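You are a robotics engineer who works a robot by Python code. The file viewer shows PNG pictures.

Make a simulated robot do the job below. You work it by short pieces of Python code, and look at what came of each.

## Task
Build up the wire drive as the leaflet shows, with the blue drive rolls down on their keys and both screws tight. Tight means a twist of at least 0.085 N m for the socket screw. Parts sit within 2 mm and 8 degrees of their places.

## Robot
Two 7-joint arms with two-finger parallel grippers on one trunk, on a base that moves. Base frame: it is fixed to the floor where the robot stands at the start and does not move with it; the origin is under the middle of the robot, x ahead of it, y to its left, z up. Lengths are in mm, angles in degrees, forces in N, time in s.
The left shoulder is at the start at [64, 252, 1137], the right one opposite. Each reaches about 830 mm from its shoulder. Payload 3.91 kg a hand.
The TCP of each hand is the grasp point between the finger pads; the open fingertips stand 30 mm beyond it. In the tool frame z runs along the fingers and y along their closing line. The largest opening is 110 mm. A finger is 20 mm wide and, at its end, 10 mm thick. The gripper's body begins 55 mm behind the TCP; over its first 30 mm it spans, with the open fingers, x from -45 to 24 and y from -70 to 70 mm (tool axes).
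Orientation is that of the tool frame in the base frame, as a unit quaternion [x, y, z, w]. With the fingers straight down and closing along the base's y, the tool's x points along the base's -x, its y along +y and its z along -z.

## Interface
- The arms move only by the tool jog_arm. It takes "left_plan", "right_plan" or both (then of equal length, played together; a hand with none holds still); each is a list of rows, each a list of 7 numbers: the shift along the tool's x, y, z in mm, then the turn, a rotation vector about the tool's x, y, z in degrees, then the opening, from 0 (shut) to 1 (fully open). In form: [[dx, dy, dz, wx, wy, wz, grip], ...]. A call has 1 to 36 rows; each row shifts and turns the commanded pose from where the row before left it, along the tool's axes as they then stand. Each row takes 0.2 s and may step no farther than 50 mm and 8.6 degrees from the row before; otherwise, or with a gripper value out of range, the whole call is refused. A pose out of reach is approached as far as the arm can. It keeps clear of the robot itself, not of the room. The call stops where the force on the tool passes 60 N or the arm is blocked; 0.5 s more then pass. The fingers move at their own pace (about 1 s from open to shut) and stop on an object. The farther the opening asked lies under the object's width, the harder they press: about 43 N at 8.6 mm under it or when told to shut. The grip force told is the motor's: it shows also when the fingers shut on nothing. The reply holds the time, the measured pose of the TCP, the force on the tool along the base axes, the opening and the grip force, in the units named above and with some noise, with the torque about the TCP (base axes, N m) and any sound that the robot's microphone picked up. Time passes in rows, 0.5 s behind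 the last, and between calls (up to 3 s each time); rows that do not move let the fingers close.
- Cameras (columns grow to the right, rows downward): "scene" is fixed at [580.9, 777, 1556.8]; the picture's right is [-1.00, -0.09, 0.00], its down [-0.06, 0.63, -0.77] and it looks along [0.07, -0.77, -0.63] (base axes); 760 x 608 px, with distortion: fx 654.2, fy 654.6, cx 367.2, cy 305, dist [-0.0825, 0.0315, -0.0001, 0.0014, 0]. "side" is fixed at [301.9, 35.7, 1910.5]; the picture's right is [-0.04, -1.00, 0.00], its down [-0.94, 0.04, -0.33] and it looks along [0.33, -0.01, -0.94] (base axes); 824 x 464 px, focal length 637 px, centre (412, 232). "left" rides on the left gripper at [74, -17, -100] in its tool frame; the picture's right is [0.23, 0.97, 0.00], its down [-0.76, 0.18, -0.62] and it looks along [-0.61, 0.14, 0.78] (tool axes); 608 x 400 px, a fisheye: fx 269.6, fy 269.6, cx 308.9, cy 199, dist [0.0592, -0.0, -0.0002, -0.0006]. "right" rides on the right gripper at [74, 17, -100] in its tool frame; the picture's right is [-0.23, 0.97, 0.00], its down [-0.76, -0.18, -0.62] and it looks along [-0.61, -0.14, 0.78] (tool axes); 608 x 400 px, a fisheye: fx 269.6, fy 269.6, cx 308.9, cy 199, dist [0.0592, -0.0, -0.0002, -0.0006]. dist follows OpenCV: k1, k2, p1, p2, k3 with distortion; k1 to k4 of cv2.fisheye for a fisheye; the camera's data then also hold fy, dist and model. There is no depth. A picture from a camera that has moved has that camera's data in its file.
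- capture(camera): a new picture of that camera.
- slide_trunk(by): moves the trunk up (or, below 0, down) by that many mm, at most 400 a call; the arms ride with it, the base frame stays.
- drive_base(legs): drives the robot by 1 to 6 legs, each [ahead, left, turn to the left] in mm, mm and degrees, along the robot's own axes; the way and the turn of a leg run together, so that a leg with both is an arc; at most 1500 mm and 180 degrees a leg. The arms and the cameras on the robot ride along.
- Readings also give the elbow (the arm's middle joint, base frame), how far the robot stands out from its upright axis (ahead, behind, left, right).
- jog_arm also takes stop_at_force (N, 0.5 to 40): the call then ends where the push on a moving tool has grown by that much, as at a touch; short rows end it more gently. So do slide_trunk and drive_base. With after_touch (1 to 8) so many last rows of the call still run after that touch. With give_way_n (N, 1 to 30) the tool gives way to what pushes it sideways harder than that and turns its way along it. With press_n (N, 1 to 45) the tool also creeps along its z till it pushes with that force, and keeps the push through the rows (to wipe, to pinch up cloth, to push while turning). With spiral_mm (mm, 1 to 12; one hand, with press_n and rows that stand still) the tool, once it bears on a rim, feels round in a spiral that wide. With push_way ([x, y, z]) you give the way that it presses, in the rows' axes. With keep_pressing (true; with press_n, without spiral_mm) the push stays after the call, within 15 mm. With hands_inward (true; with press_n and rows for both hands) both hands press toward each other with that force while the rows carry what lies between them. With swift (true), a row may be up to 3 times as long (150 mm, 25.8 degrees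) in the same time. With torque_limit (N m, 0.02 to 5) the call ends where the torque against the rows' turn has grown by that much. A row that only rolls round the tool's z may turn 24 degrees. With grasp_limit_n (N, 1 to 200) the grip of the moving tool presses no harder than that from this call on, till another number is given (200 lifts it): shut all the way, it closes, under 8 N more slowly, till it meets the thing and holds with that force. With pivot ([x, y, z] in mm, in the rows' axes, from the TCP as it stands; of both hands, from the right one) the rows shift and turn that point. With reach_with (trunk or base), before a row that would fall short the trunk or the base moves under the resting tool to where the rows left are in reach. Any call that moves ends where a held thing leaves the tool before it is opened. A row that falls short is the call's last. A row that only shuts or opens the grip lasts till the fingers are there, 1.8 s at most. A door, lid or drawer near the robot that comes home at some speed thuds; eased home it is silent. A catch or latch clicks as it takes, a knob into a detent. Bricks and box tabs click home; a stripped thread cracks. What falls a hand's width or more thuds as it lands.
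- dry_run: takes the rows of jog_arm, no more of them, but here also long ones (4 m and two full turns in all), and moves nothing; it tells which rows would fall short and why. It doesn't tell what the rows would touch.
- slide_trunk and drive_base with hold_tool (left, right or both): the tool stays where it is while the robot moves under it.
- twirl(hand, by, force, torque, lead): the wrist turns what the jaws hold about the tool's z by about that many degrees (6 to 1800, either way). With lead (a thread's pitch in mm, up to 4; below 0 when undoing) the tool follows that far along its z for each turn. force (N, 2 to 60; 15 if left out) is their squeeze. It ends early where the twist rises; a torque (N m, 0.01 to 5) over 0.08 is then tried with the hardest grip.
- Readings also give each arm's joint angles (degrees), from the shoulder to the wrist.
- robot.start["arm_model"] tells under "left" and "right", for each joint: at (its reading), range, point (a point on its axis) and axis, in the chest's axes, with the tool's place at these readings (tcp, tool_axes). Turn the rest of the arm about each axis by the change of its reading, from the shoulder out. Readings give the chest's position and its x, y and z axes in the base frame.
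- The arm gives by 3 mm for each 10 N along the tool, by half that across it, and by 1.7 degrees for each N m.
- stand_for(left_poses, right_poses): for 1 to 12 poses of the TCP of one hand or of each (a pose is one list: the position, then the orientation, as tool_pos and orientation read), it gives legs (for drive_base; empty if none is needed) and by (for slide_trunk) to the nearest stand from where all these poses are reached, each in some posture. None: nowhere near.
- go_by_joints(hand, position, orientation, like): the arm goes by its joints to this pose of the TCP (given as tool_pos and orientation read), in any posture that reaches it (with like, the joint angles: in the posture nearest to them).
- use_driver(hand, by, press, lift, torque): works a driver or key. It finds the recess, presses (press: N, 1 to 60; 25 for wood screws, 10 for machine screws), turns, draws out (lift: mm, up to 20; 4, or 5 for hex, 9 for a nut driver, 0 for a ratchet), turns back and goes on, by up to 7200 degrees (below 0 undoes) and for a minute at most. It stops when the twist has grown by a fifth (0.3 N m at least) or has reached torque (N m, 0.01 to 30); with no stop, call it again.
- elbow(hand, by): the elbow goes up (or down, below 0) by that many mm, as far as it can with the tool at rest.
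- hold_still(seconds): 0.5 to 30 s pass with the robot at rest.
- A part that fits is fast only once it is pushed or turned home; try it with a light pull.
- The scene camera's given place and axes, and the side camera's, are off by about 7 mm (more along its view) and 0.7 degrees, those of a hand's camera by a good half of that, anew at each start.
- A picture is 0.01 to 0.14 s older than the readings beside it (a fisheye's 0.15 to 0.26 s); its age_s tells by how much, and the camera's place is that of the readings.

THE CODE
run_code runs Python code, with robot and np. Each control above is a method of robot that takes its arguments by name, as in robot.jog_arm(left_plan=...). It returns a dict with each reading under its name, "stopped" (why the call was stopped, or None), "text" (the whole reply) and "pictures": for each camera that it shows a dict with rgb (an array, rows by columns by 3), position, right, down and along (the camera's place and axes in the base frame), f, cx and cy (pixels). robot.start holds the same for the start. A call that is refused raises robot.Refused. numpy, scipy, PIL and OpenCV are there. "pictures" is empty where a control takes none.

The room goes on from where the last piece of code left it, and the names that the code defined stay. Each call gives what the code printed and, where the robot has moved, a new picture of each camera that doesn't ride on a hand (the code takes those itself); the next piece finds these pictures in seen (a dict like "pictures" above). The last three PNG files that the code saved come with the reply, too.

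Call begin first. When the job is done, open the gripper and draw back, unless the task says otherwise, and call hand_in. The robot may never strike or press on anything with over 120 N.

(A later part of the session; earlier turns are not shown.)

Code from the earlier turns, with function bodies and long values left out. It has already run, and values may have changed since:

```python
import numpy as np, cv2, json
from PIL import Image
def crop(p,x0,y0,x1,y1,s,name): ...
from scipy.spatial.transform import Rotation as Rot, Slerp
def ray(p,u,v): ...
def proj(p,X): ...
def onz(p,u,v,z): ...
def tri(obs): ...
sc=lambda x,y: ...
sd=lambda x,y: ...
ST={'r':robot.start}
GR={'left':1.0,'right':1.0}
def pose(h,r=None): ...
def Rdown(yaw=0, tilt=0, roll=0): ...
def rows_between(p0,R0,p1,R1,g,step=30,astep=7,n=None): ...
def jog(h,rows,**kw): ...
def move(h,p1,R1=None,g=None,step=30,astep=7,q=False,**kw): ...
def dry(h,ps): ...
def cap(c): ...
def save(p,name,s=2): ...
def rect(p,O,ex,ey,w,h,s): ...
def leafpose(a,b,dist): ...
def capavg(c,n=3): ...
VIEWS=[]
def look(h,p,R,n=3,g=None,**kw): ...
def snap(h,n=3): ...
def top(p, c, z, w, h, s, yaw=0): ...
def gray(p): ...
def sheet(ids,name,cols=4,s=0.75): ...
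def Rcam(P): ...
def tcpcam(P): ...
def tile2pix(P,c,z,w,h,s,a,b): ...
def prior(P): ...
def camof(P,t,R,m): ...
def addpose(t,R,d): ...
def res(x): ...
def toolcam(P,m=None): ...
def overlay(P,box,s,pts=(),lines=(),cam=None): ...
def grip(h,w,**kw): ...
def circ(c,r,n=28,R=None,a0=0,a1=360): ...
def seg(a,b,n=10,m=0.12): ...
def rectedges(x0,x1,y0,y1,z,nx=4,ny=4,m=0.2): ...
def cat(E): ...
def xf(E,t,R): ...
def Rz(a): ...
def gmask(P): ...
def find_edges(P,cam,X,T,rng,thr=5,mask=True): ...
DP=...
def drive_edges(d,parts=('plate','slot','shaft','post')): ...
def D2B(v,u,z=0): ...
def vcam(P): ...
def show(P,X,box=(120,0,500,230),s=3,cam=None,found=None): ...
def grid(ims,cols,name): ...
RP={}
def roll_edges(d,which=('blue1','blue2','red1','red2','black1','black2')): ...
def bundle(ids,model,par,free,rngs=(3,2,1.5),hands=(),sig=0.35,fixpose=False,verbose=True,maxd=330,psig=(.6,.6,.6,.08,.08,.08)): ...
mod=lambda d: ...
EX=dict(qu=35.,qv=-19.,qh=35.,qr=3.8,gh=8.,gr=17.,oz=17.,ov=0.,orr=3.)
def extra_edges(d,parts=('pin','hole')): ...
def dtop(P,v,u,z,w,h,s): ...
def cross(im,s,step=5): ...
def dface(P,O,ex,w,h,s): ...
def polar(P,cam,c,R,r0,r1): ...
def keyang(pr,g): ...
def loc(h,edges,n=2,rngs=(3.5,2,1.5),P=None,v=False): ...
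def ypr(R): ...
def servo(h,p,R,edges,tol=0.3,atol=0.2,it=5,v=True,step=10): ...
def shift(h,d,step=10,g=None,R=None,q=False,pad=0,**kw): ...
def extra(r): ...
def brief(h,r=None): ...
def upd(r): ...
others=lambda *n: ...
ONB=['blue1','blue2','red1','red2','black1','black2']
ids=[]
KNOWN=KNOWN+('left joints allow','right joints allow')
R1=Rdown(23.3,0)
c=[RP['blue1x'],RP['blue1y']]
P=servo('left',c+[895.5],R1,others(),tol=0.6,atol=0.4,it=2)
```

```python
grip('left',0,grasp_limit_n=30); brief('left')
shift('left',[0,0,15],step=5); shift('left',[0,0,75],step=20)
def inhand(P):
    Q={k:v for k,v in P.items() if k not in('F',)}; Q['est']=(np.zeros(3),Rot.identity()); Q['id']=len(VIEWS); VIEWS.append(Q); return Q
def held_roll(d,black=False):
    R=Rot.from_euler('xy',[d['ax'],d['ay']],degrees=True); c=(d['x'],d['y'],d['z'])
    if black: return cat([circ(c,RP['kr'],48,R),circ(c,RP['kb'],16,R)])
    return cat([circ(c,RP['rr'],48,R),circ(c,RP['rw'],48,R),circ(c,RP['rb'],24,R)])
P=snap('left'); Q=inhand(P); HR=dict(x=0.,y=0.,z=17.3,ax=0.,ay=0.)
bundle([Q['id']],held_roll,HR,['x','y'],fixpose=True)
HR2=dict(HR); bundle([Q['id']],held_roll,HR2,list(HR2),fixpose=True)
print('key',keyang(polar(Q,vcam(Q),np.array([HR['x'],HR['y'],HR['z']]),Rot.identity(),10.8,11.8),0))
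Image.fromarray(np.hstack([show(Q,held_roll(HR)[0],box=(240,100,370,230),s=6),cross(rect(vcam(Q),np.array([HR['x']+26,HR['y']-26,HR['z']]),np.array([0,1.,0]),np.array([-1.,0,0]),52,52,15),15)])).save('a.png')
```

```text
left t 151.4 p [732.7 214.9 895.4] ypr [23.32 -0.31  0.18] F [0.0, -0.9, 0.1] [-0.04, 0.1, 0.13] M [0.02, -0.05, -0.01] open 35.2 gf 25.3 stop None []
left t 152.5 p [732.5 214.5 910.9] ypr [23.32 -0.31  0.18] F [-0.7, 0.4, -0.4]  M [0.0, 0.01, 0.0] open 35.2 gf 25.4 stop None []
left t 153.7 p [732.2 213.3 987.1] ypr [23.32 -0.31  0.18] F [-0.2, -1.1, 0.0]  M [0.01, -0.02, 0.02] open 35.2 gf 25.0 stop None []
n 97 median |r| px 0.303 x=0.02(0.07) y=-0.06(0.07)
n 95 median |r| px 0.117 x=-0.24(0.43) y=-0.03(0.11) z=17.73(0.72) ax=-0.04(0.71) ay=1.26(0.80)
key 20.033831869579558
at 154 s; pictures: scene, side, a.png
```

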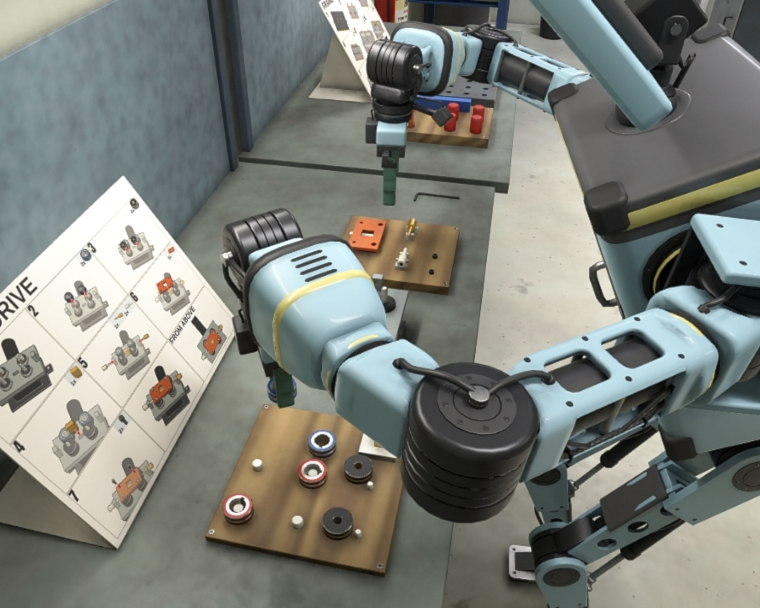

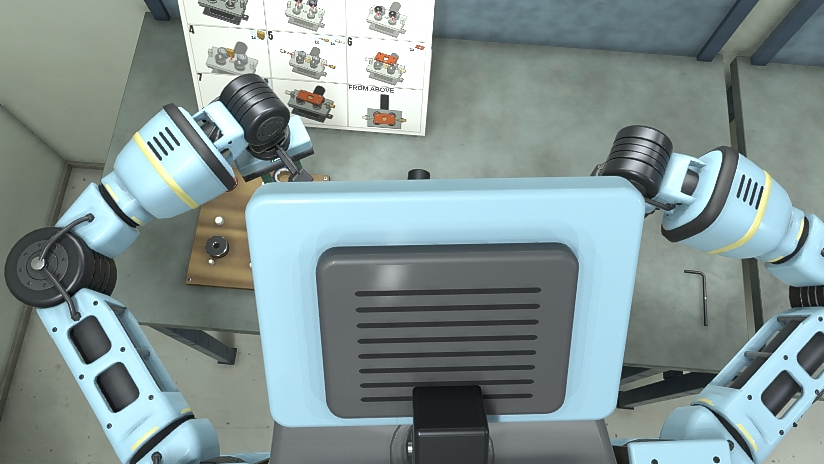

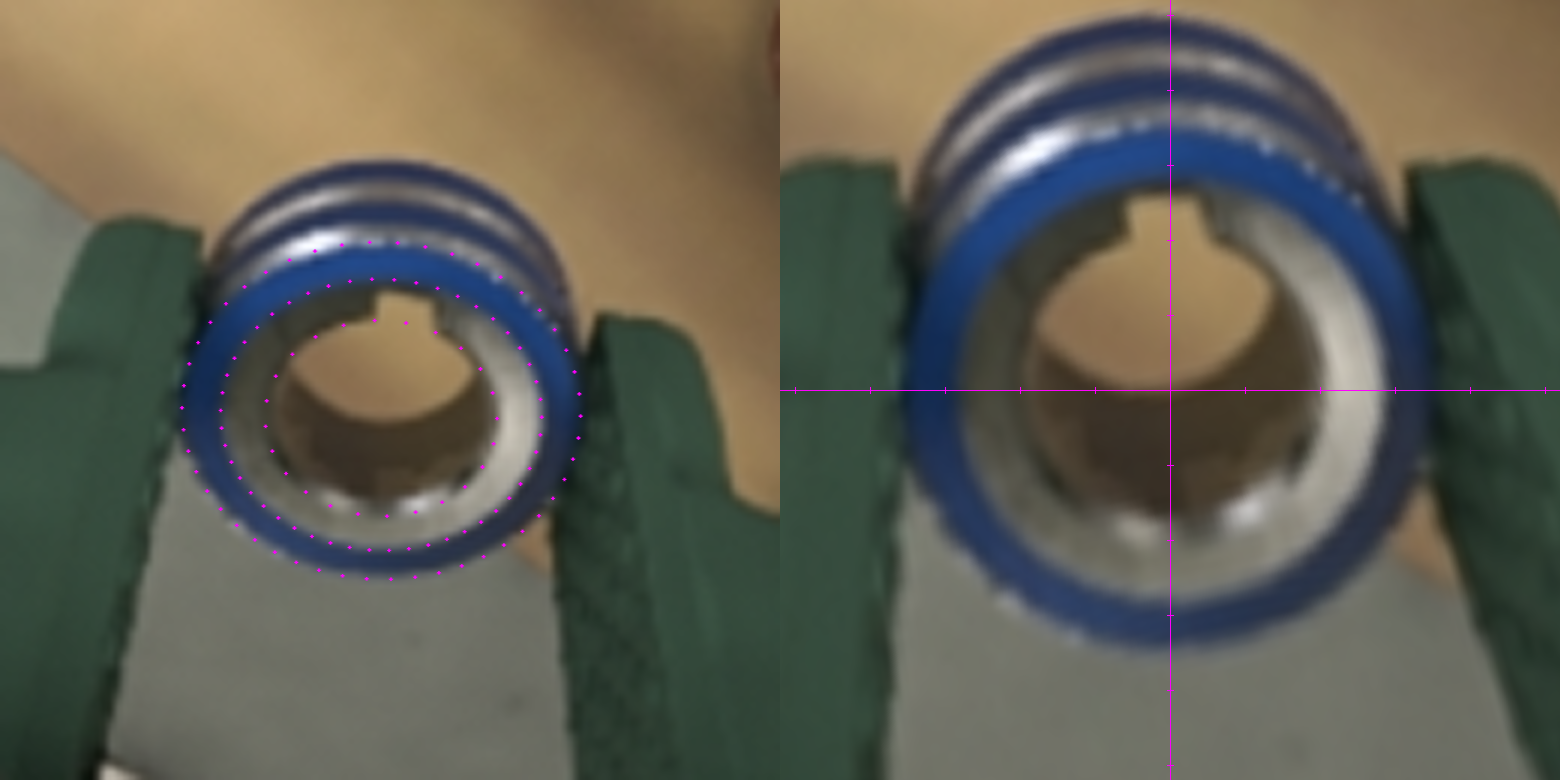

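```python
ONB.remove('blue1')
HOLD={'left':None,'right':None}
def hull_mask(cam,X,d=4):
    m=np.zeros((400,608),np.uint8); cv2.fillConvexPoly(m,cv2.convexHull(np.round(proj(cam,X)).astype(np.int32)),1); return cv2.dilate(m,np.ones((2*d+1,2*d+1)))>0
OCC=[]   # convex bodies in the base frame that hide model edges
def loc(h,edges,n=2,rngs=(3.5,2,1.5),P=None,v=False):
    P=P or snap(h,n); m=gmask(P)
    if HOLD[h] is not None:
        for X in HOLD[h]: m=m|hull_mask(toolcam(P),X)
    for X in OCC:
        c=vcam(P)
        if ((X-c['position'])@c['along']).min()>20: m=m|hull_mask(c,X,2)
    P['mask']=m
    F=bundle([P['id']],lambda d:edges,{},[],rngs=rngs,verbose=v); P['nf']=len(F[0][0]); P['F']=F[0]; return P
cyl=lambda c,r,z0,z1:np.vstack([circ((c[0],c[1],z0),r,16)[0],circ((c[0],c[1],z1),r,16)[0]])
HOLD['left']=[cyl((0,0),18,17,34)]
DE=lambda parts=('plate','slot','shaft','post'):cat([drive_edges(DP,parts),extra_edges(EX,('pin',))])
RD=Rdown(DP['yaw'],0)
tg=D2B(19,-35.08,0); tg[2]=975
move('left',[tg[0],tg[1],1005],RD,step=25)
move('left',[tg[0],tg[1],982],RD,step=10)
RDk=Rdown(DP['yaw']-1,0)
P=servo('left',tg,RDk,DE(),tol=0.35,atol=0.3)
Image.fromarray(show(P,DE()[0],s=4,found=P['F'][1])).save('a.png')
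```

```text
left t 156.9 p [ 652.8  -26.5 1004.4] ypr [-7.22  0.23  0.01] F [0.3, 0.2, -1.0]  M [-0.04, -0.01, -0.02] open 35.2 gf 24.5 stop None []
left t 157.8 p [654.3 -29.8 981.5] ypr [-7.22  0.23  0.01] F [-0.5, 1.2, -0.7]  M [-0.02, -0.01, 0.04] open 35.2 gf 25.7 stop None []
 view 56 n 156 err [-1.32  0.31 -5.12] [-0.03  0.25  1.23] est-prior [ 0.4   0.01 -0.52]
 view 57 n 158 err [-0.13  0.18 -0.37] [-0.17 -0.16 -0.26] est-prior [ 0.09  0.74 -0.19]
 view 58 n 161 err [-0.19  0.18  0.03] [-0.13 -0.16 -0.26] est-prior [ 0.1   0.68 -0.29]
at 161 s; pictures: scene, side, a.png
```

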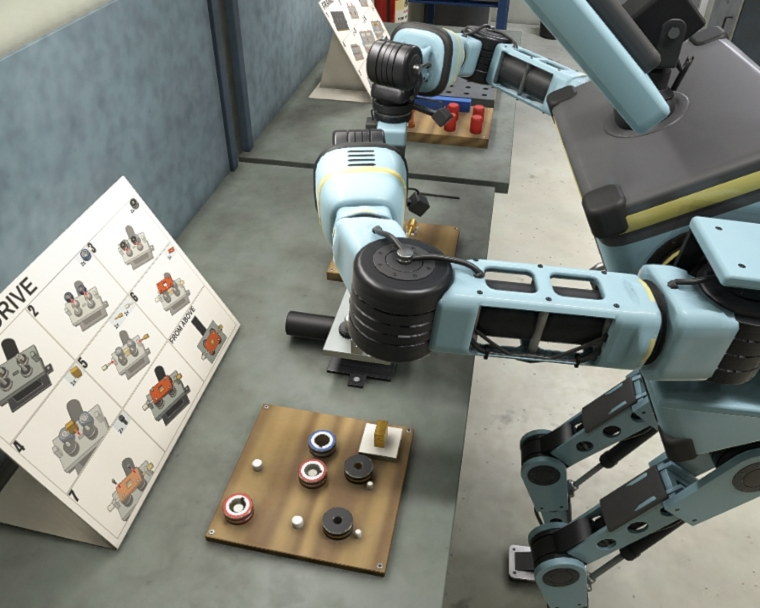

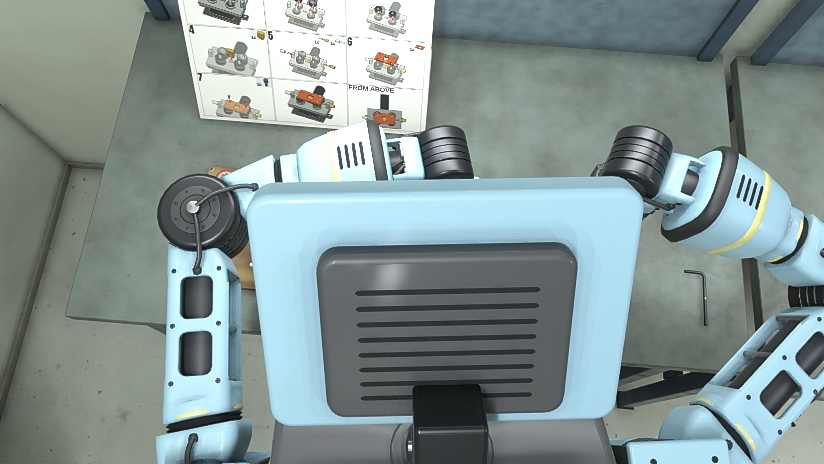

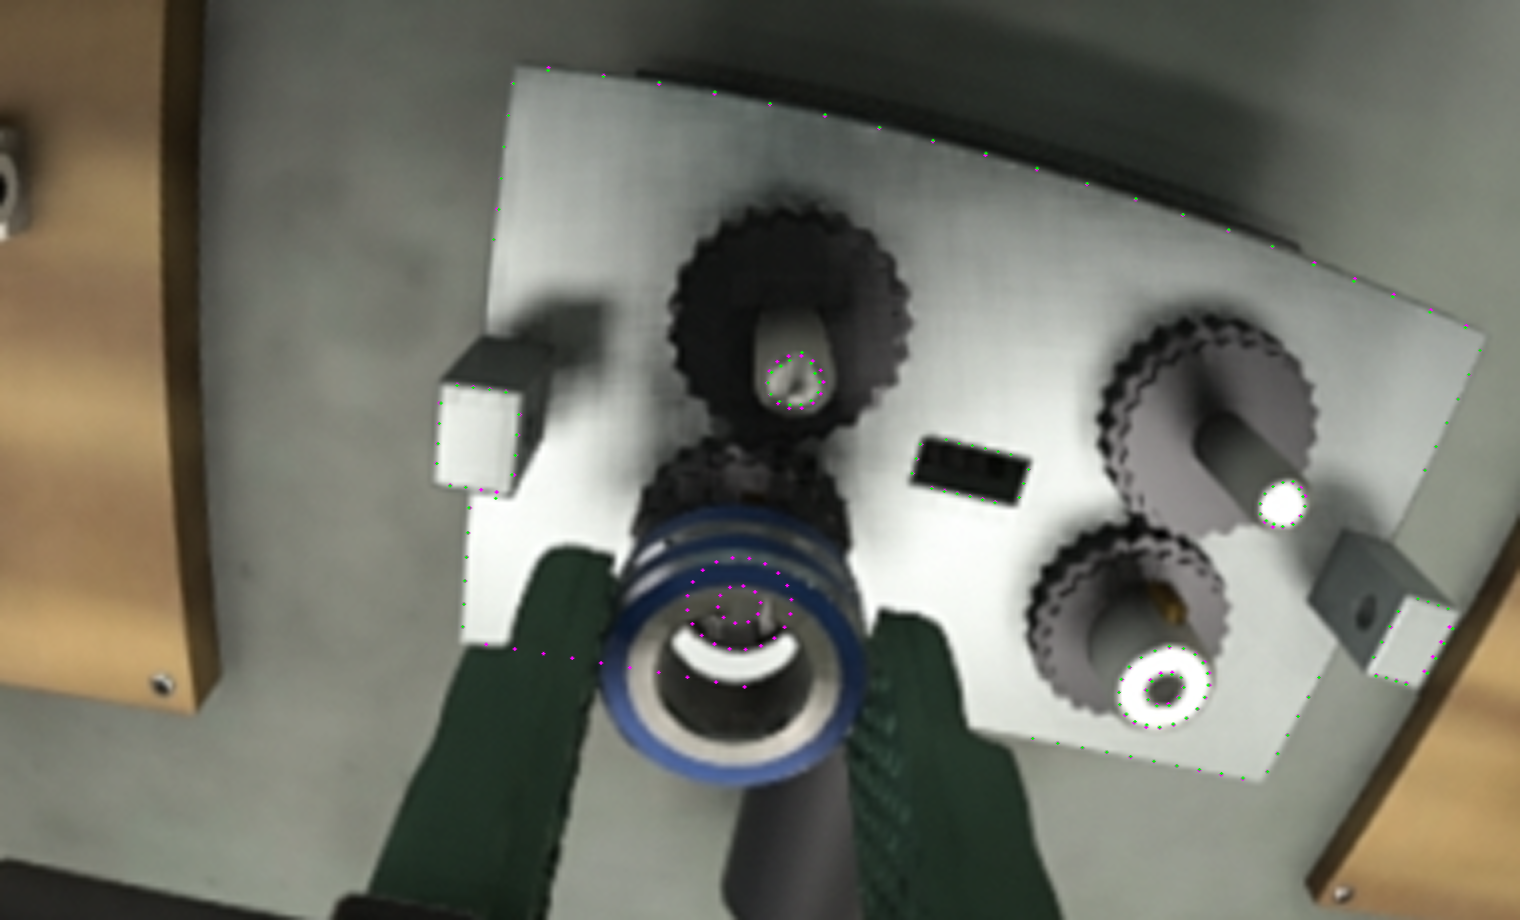

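```python
def B2D(p): return Rz(-DP['yaw']).apply(np.array(p)-D2B(0,0,0))
def where(h,edges=None):
    P=loc(h,DE() if edges is None else edges); t,Q=P['est']; print('  view',P['id'],'n',P['nf'],'TCP in drive',B2D(t),'ypr',ypr(Q)-[DP['yaw'],0,0],'meanF',ST['r'].get(h+'_mean force'),'M',ST['r'][h+'_moment']); return P
r=shift('left',[0,0,-9],step=1.5,stop_at_force=6); P=where('left')
if not r['stopped']:
    r=shift('left',[0,0,-15],step=1.5,stop_at_force=6); P=where('left')
Image.fromarray(show(P,None,s=4)).save('a.png')
```

```text
left t 162.0 p [654.  -30.2 966.2] ypr [-8.72 -0.22 -0.13] F [-0.5, -1.5, -1.6]  M [0.01, 0.0, 0.0] open 35.2 gf 25.5 stop None []
  view 59 n 160 TCP in drive [ 19.62 -34.6   56.21] ypr [-1.26 -0.24 -0.16] meanF [-0.13, 0.02, -1.12] M [-0.04, -0.01, -0.01]
   >> 165.5 ["stopped in row 10 (left hand): the force on the tool changed by as much as was asked; the commanded pose now lies on the row's line, as far along as the tool got"]
left t 165.5 p [652.5 -30.6 954.3] ypr [-8.49  0.11  0.12] F [0.6, 1.3, 0.6]  M [0.0, -0.03, -0.01] open 35.2 gf 25.0 stop stopped in row 10 (left hand): the force on the tool changed by as much as was asked; the commanded pose now lies on the row's line, as far along as the tool got ["stopped in row 10 (left hand): the force on the tool changed by as much as was asked; the commanded pose now lies on the row's line, as far along as the tool got"]
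  view 60 n 160 TCP in drive [ 18.95 -35.2   43.58] ypr [-1.04  0.12  0.1 ] meanF [0.13, 0.0, -0.07] M [-0.03, -0.02, -0.02]
at 166 s; pictures: scene, side, a.png
```

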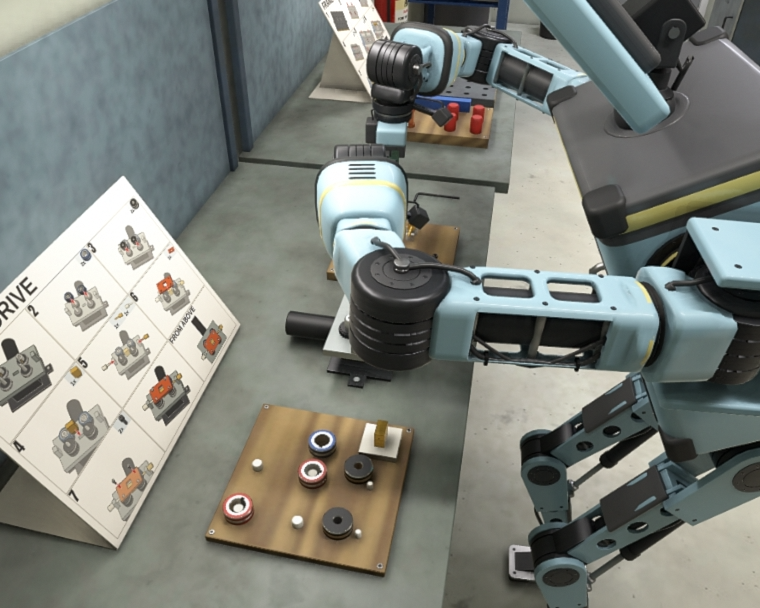

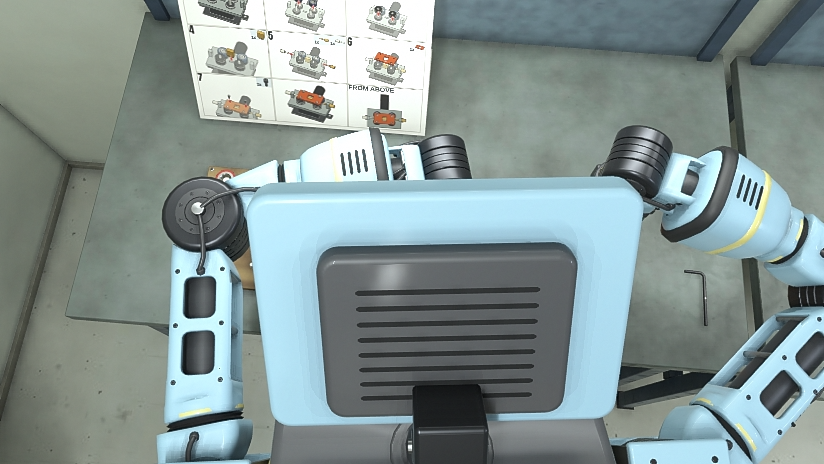

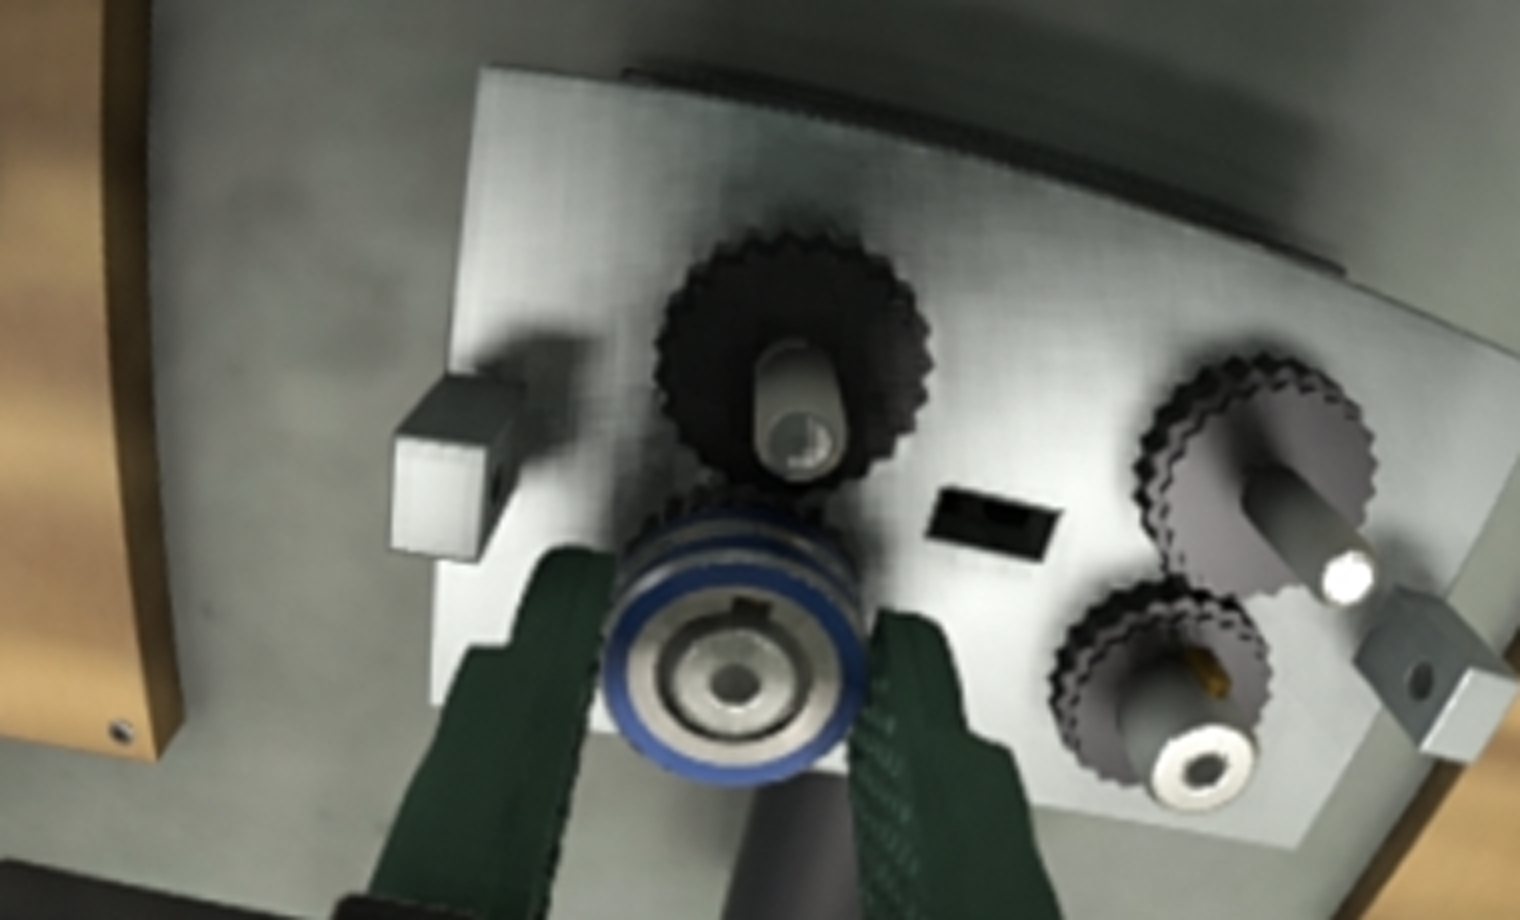

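```python
def brief(h,r=None):
    r=r or ST['r']; p,R=pose(h,r)
    print(h,'t',r.get('time'),'p',p,'ypr',ypr(R),'F',r[h+'_force'],r.get(h+'_mean force',''),'M',r[h+'_moment'],'open',r[h+'_opening'],'gf',r[h+'_grip_force'])
def still(h,n): return [[0,0,0,0,0,0,GR[h]]]*n
r=jog('left',still('left',6),press_n=12); brief('left'); P=where('left')
grip('left',42); HOLD['left']=None; brief('left')
shift('left',[0,0,25],step=5); P=where('left'); im1=show(P,None,s=3)
shift('left',[0,0,35],step=20)
OCC.append(cyl(D2B(19,-35),18,DP['z']+10,DP['z']+26))
R2=Rdown(87.5-180,0); c=[RP['blue2x'],RP['blue2y']]
move('left',[c[0],c[1],1000],Rdown(-50,0),g=50/110,q=True)
move('left',c+[935],R2,step=20)
P=loc('left',others()); 
grid([im1,show(P,others()[0],s=3)],1,'a.png')
```

```text
left t 167.5 p [652.4 -30.5 954.2] ypr [-8.49  0.11  0.01] F [-0.6, 1.8, 10.1] [-0.55, 1.45, 9.39] M [-0.03, 0.01, -0.03] open 35.2 gf 24.8
  view 61 n 159 TCP in drive [ 18.91 -35.18  43.48] ypr [-1.04  0.17  0.01] meanF [-0.59, 1.74, 10.18] M [-0.04, 0.01, 0.01]
left t 169.1 p [652.5 -30.6 954.3] ypr [-8.49  0.11  0.12] F [-0.5, -0.1, 0.5] [0.23, -0.04, -0.01] M [0.0, -0.03, -0.01] open 42.4 gf 0.1
left t 170.5 p [652.6 -31.7 972.8] ypr [-8.49  0.11  0.12] F [0.0, 1.4, 0.2]  M [0.02, -0.02, 0.01] open 42.4 gf 0.1
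  view 62 n 194 TCP in drive [ 18.88 -36.25  62.48] ypr [-1.02  0.13  0.12] meanF [-0.31, 0.02, 0.08] M [-0.01, 0.01, 0.01]
left t 172.0 p [ 653.5  -31.1 1007.3] ypr [-8.49 -0.01  0.11] F [0.7, 0.1, 0.5]  M [0.01, 0.0, 0.0] open 42.4 gf 0.0
left t 176.0 p [685.8 223.8 933.4] ypr [-92.76  -0.24  -0.09] F [0.5, 0.0, -0.5]  M [0.01, 0.0, -0.01] open 50.4 gf 0.1
at 177 s; pictures: scene, side, a.png
```

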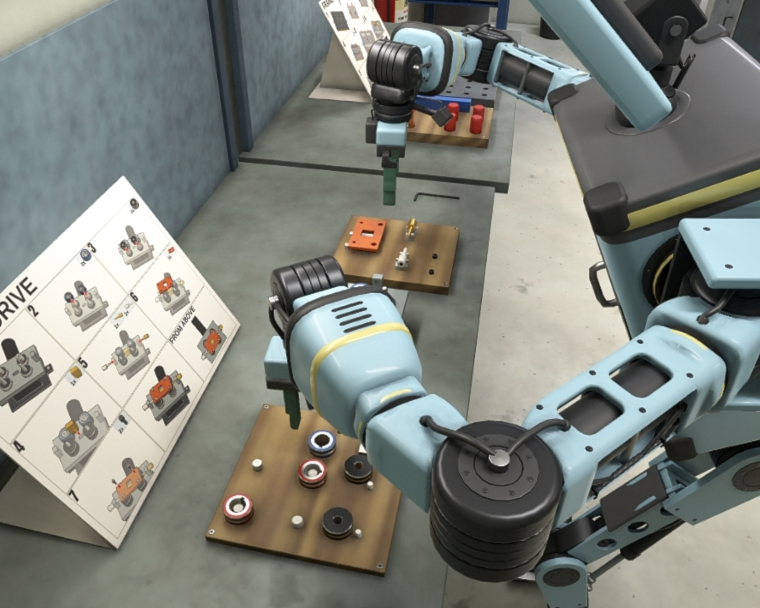

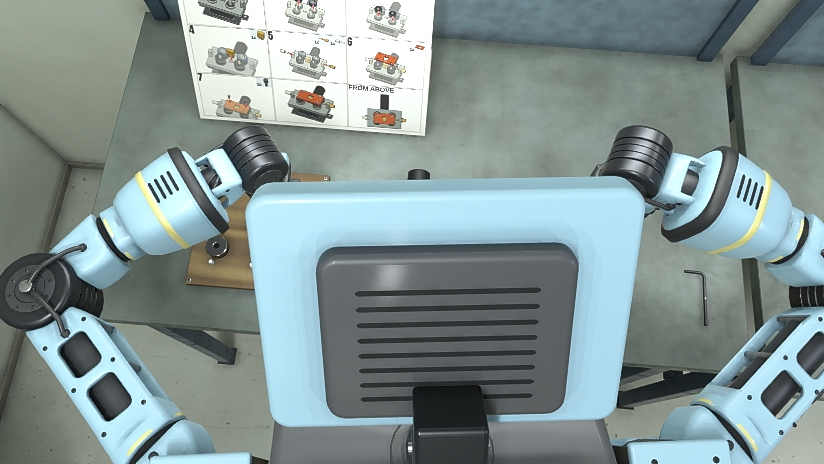

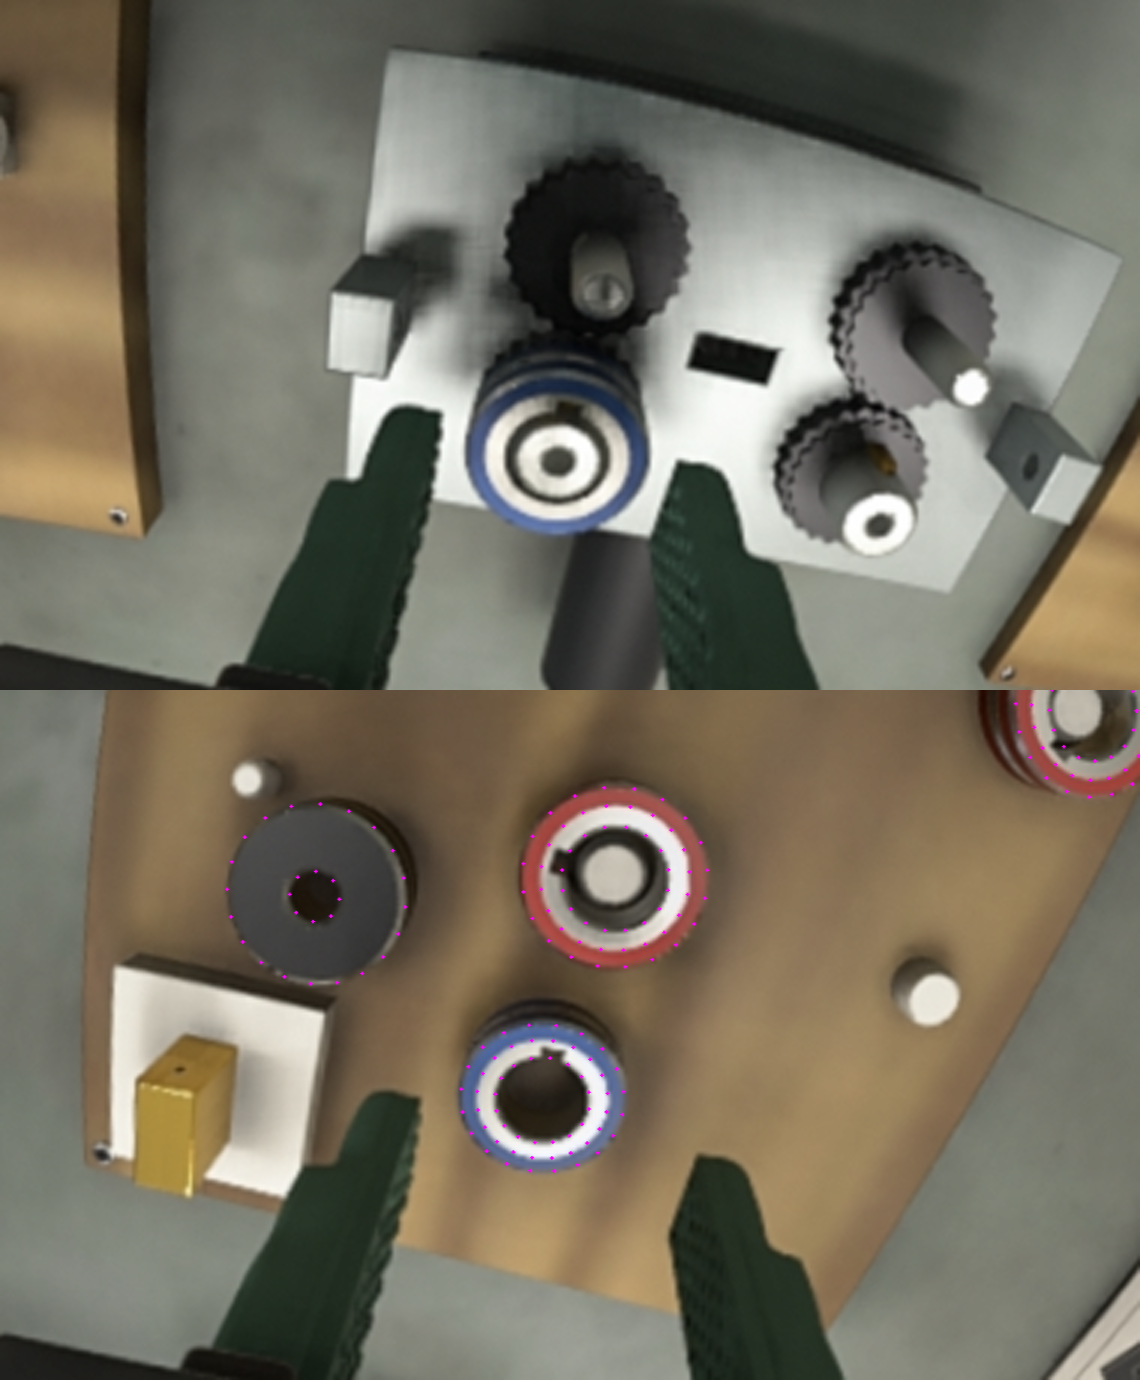

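```python
def check_roll(n,P):
    d=dict(RP); bundle([P['id']],lambda d:roll_edges(d,[n]),d,[n+'x',n+'y'],fixpose=True,verbose=False)
    F=find_edges(P,vcam(P),*roll_edges(RP,[n]),1.5); print('  ',n,'offset',d[n+'x']-RP[n+'x'],d[n+'y']-RP[n+'y'],'edges',len(F[0]))
    return np.hypot(d[n+'x']-RP[n+'x'],d[n+'y']-RP[n+'y'])<1 and len(F[0])>18
P=servo('left',c+[915],R2,others(),tol=0.7,atol=0.4,it=3)
assert check_roll('blue2',P)
r=shift('left',np.array(c+[896])-P['est'][0],step=5,stop_at_force=5); assert not r['stopped']
P=servo('left',c+[895.5],R2,others(),tol=0.6,atol=0.4,it=2)
assert check_roll('blue2',P)
grip('left',0,grasp_limit_n=30); brief('left')
shift('left',[0,0,15],step=5); shift('left',[0,0,85],step=20); ONB.remove('blue2')
P=snap('left'); Q=inhand(P); HR=dict(x=0.,y=0.,z=17.5,ax=0.,ay=0.)
bundle([Q['id']],held_roll,HR,['x','y'],fixpose=True)
HR2=dict(HR); bundle([Q['id']],held_roll,HR2,list(HR2),fixpose=True)
Image.fromarray(np.hstack([show(Q,held_roll(HR)[0],box=(240,100,370,230),s=6),cross(rect(vcam(Q),np.array([HR['x']+26,HR['y']-26,HR['z']]),np.array([0,1.,0]),np.array([-1.,0,0]),52,52,15),15)])).save('a.png')
```

```text
view 64 n 160 err [ -2.88   0.53 -19.34] [-0.06 -0.16  0.01] est-prior [ 0.65 -0.3  -0.1 ]
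 view 65 n 164 err [ 1.27 -0.13  0.08] [-0.06 -0.16  0.02] est-prior [ 0.61 -1.07 -0.52]
 view 66 n 163 err [-0.47 -0.72  0.2 ] [0.01 0.36 0.01] est-prior [ 0.24 -0.38 -1.32]
 view 67 n 164 err [-0.5   0.37 -0.75] [-0.07 -0.13 -0.03] est-prior [ 0.84  0.53 -0.88]
   blue2 offset -0.047285989158694974 -0.00485355632636697 edges 51
left t 182.1 p [683.5 223.5 895.8] ypr [-92.59  -0.08  -0.08] F [0.0, -0.3, -1.1]  M [0.01, -0.02, 0.02] open 50.4 gf 0.0
 view 68 n 157 err [0.12 0.28 0.55] [-0.   -0.1  -0.02] est-prior [ 0.36  0.03 -0.8 ]
   blue2 offset -0.06450794712350216 -0.019816628522221436 edges 51
left t 183.9 p [683.4 223.5 896. ] ypr [-92.59  -0.08  -0.08] F [0.3, -0.7, -0.9] [0.12, -0.11, -0.19] M [0.02, 0.0, -0.03] open 35.2 gf 25.3
left t 185.0 p [683.  223.5 911.8] ypr [-92.59  -0.08  -0.08] F [0.0, -0.4, -1.2]  M [-0.02, 0.01, -0.02] open 35.2 gf 25.4
left t 186.4 p [682.7 223.6 995.6] ypr [-92.59  -0.08  -0.08] F [0.6, 0.5, -1.4]  M [0.0, 0.01, 0.01] open 35.2 gf 25.5
n 102 median |r| px 0.166 x=-0.19(0.06) y=-0.08(0.06)
n 101 median |r| px 0.139 x=0.12(0.42) y=-0.13(0.10) z=17.00(0.69) ax=-0.30(0.76) ay=-0.18(0.80)
at 187 s; pictures: scene, side, a.png
```

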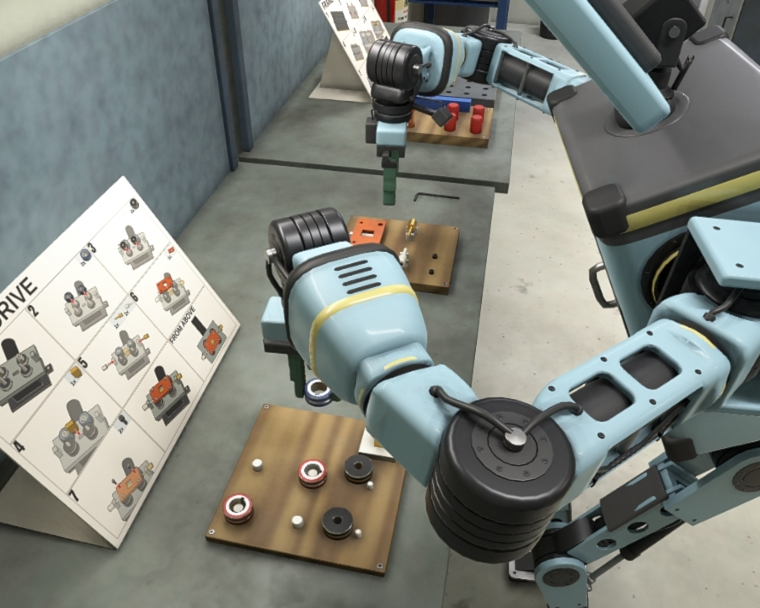

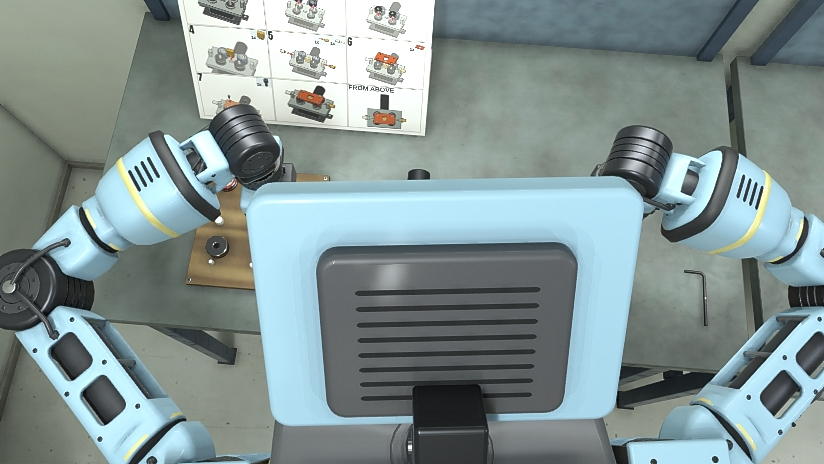

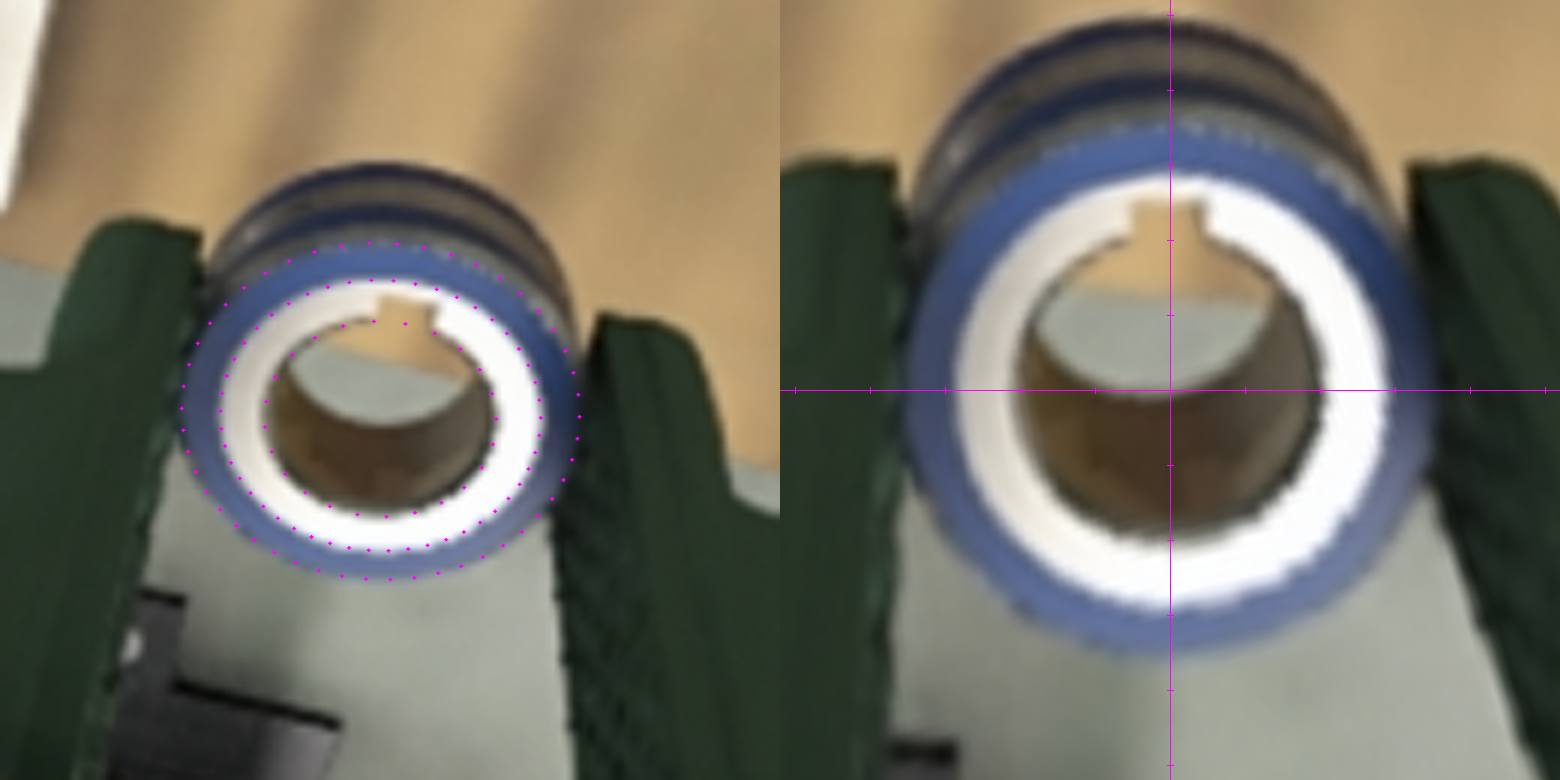

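```python
HOLD['left']=[cyl((0,0),18,17,34)]
tg=D2B(19,35.08,0); tg[2]=974
move('left',[680,200,1005],RD,step=25,q=True)
move('left',[tg[0],tg[1],1005],RD,step=25,q=True)
move('left',[tg[0],tg[1],982],RD,step=10)
P=servo('left',tg,RD,DE(),tol=0.35,atol=0.35)
im1=show(P,DE()[0],s=3,found=P['F'][1])
r=shift('left',[0,0,-8],step=1.5,stop_at_force=6); P=where('left')
if not r['stopped']:
    r=shift('left',[0,0,-15],step=1.5,stop_at_force=6); P=where('left')
grid([im1,show(P,None,s=3)],1,'a.png')
```

```text
left t 192.7 p [663.   41.2 982.2] ypr [-7.45  0.01 -0.23] F [0.4, 0.2, -1.9]  M [0.01, 0.0, -0.01] open 35.2 gf 25.7
 view 71 n 117 err [ 0.17 -1.63 -7.82] [-0.16  0.01 -0.04] est-prior [ 0.47 -0.27 -0.09]
 view 72 n 121 err [-0.62  0.23 -0.48] [ 0.29 -0.04 -0.04] est-prior [ 0.08 -0.08  0.15]
 view 73 n 120 err [-0.64  0.06 -0.31] [-0.22  0.13 -0.07] est-prior [-0.24  0.04  0.12]
 view 74 n 117 err [ 0.22 -0.08  0.57] [0.14 0.02 0.36] est-prior [-0.16  0.86 -0.63]
 view 75 n 120 err [ 0.2  -0.19 -0.15] [ 0.1   0.03 -0.13] est-prior [-0.07  0.68 -0.86]
left t 199.4 p [662.   40.5 966.6] ypr [-7.57 -0.01  0.11] F [1.6, 0.6, -0.5]  M [0.02, -0.01, -0.04] open 35.2 gf 25.2
  view 76 n 118 TCP in drive [18.78 34.89 56.57] ypr [-0.13 -0.    0.17] meanF [0.98, 1.26, -1.26] M [0.05, -0.06, -0.01]
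   >> 202.9 ["stopped in row 10 (left hand): the force on the tool changed by as much as was asked; the commanded pose now lies on the row's line, as far along as the tool got"]
left t 202.9 p [662.4  40.1 953.2] ypr [-7.57 -0.    0.  ] F [0.4, 1.1, 0.4]  M [-0.05, 0.03, -0.03] open 35.2 gf 25.4
  view 77 n 115 TCP in drive [18.69 35.12 43.58] ypr [-0.1  -0.01  0.1 ] meanF [-0.04, -0.04, 0.0] M [0.01, 0.01, 0.02]
at 204 s; pictures: scene, side, a.png
```

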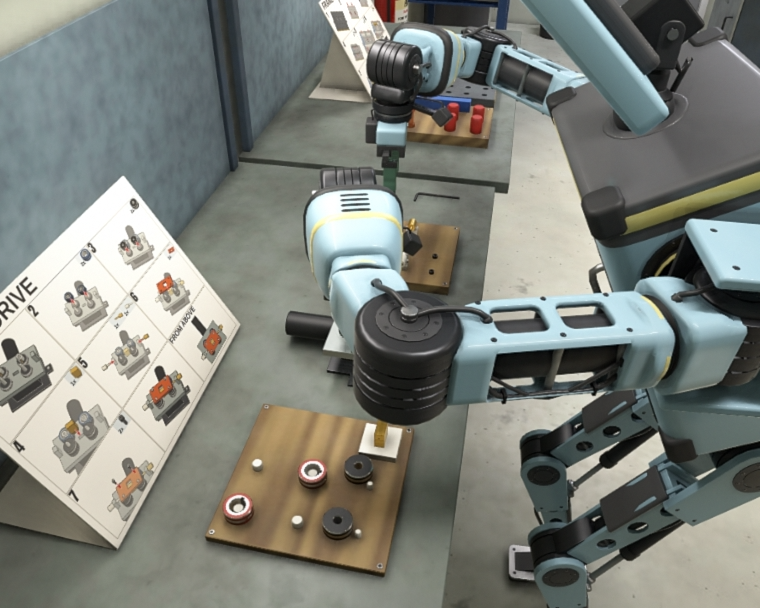

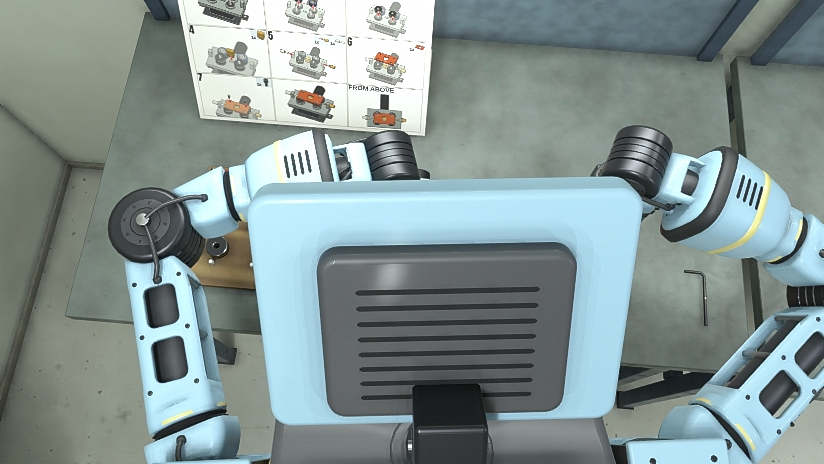

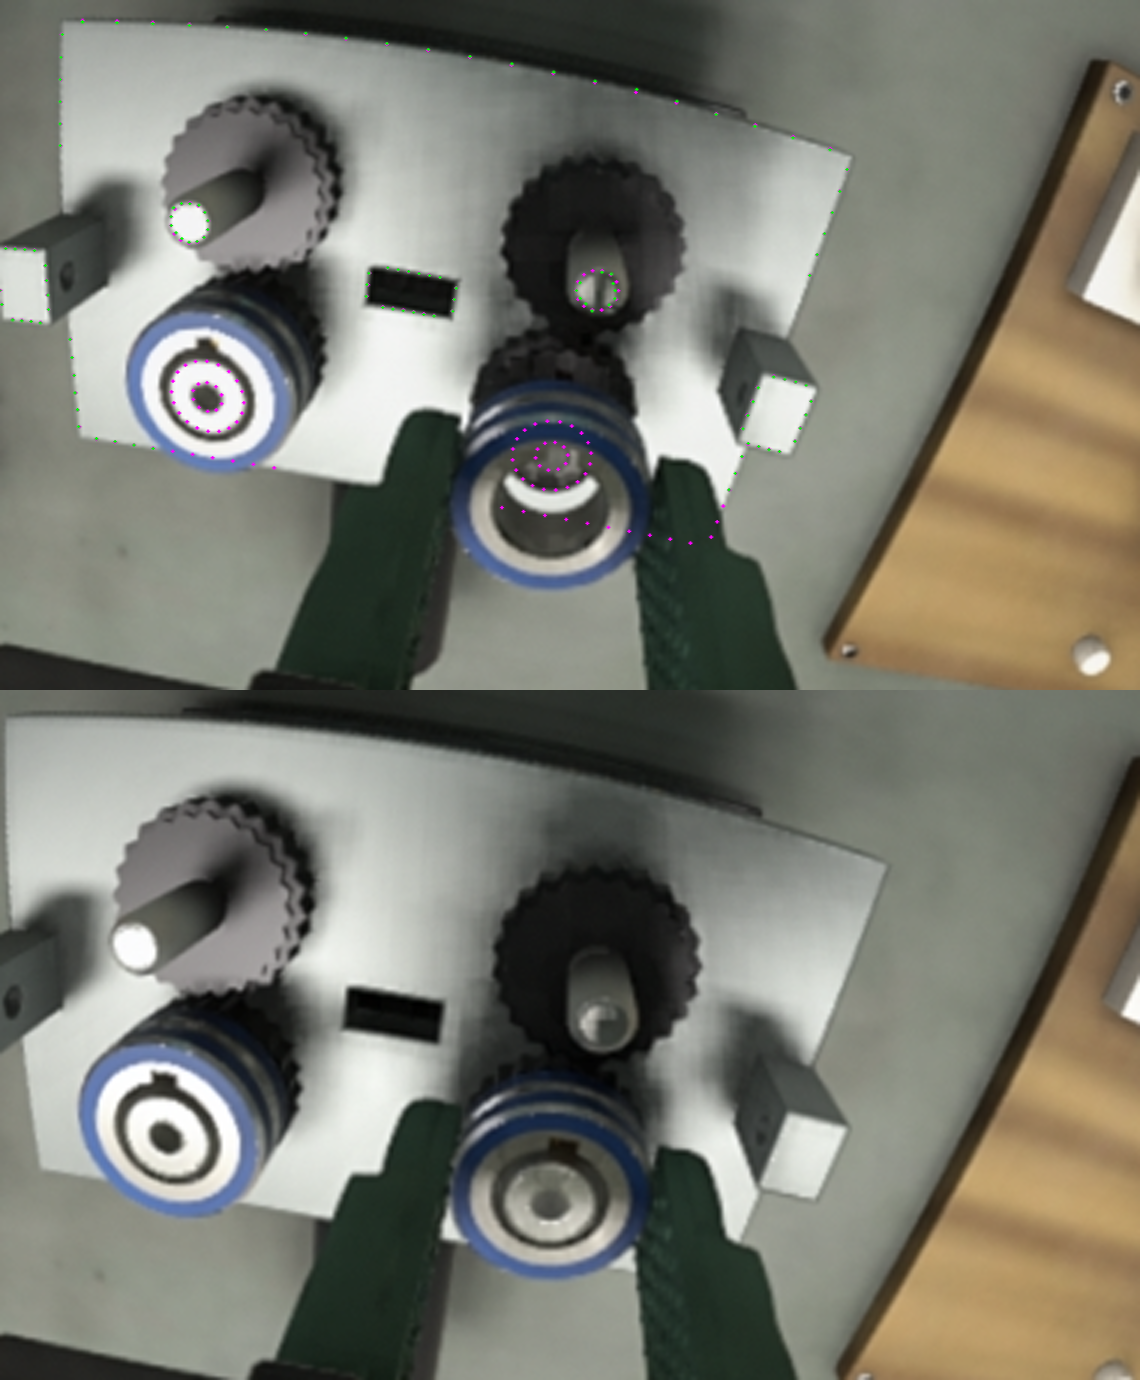

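```python
r=jog('left',still('left',6),press_n=12); brief('left')
grip('left',42); HOLD['left']=None
shift('left',[0,0,30],step=5,q=True); P=where('left'); im1=show(P,None,s=3)
shift('left',[0,0,35],step=20,q=True)
OCC.clear()
def seated(which):
    E=[]
    for v,u in which:
        if v>0: E+=[circ((DP['sv'],u*35.05,26.1),RP['rw'],24)]
        else: E+=[circ((-18.7,u*35.05,EX.get('kh',25)),RP['kr'],24)]
    return xf(cat(E),D2B(0,0),Rz(DP['yaw']))
DE=lambda parts=('plate','slot','shaft','post'):cat([drive_edges(DP,parts),extra_edges(EX,('pin',)),seated([(1,1),(1,-1)])])
R2=Rdown(-85,0); c=[RP['black2x'],RP['black2y']]
move('left',[c[0]+20,c[1],1000],Rdown(-50,0),g=50/110,q=True)
move('left',c+[935],R2,step=20)
P=loc('left',others()); check_roll('black2',P)
grid([im1,show(P,others()[0],s=3)],1,'a.png')
```

```text
left t 204.8 p [662.4  40.1 953.1] ypr [-7.57  0.23  0.02] F [2.4, 0.7, 11.2] [2.23, 1.84, 9.35] M [-0.03, 0.09, 0.0] open 35.2 gf 25.6
  view 78 n 152 TCP in drive [18.56 34.29 67.35] ypr [-0.16  0.07  0.08] meanF [0.08, -0.14, 0.42] M [-0.02, -0.02, -0.02]
left t 212.2 p [634.2 260.2 935.1] ypr [-84.89  -0.08  -0.08] F [-0.1, -0.4, 0.3]  M [0.0, 0.02, 0.03] open 50.5 gf 0.0
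   black2 offset 0.02478374722807075 0.03500520372546134 edges 26
at 213 s; pictures: scene, side, a.png
```

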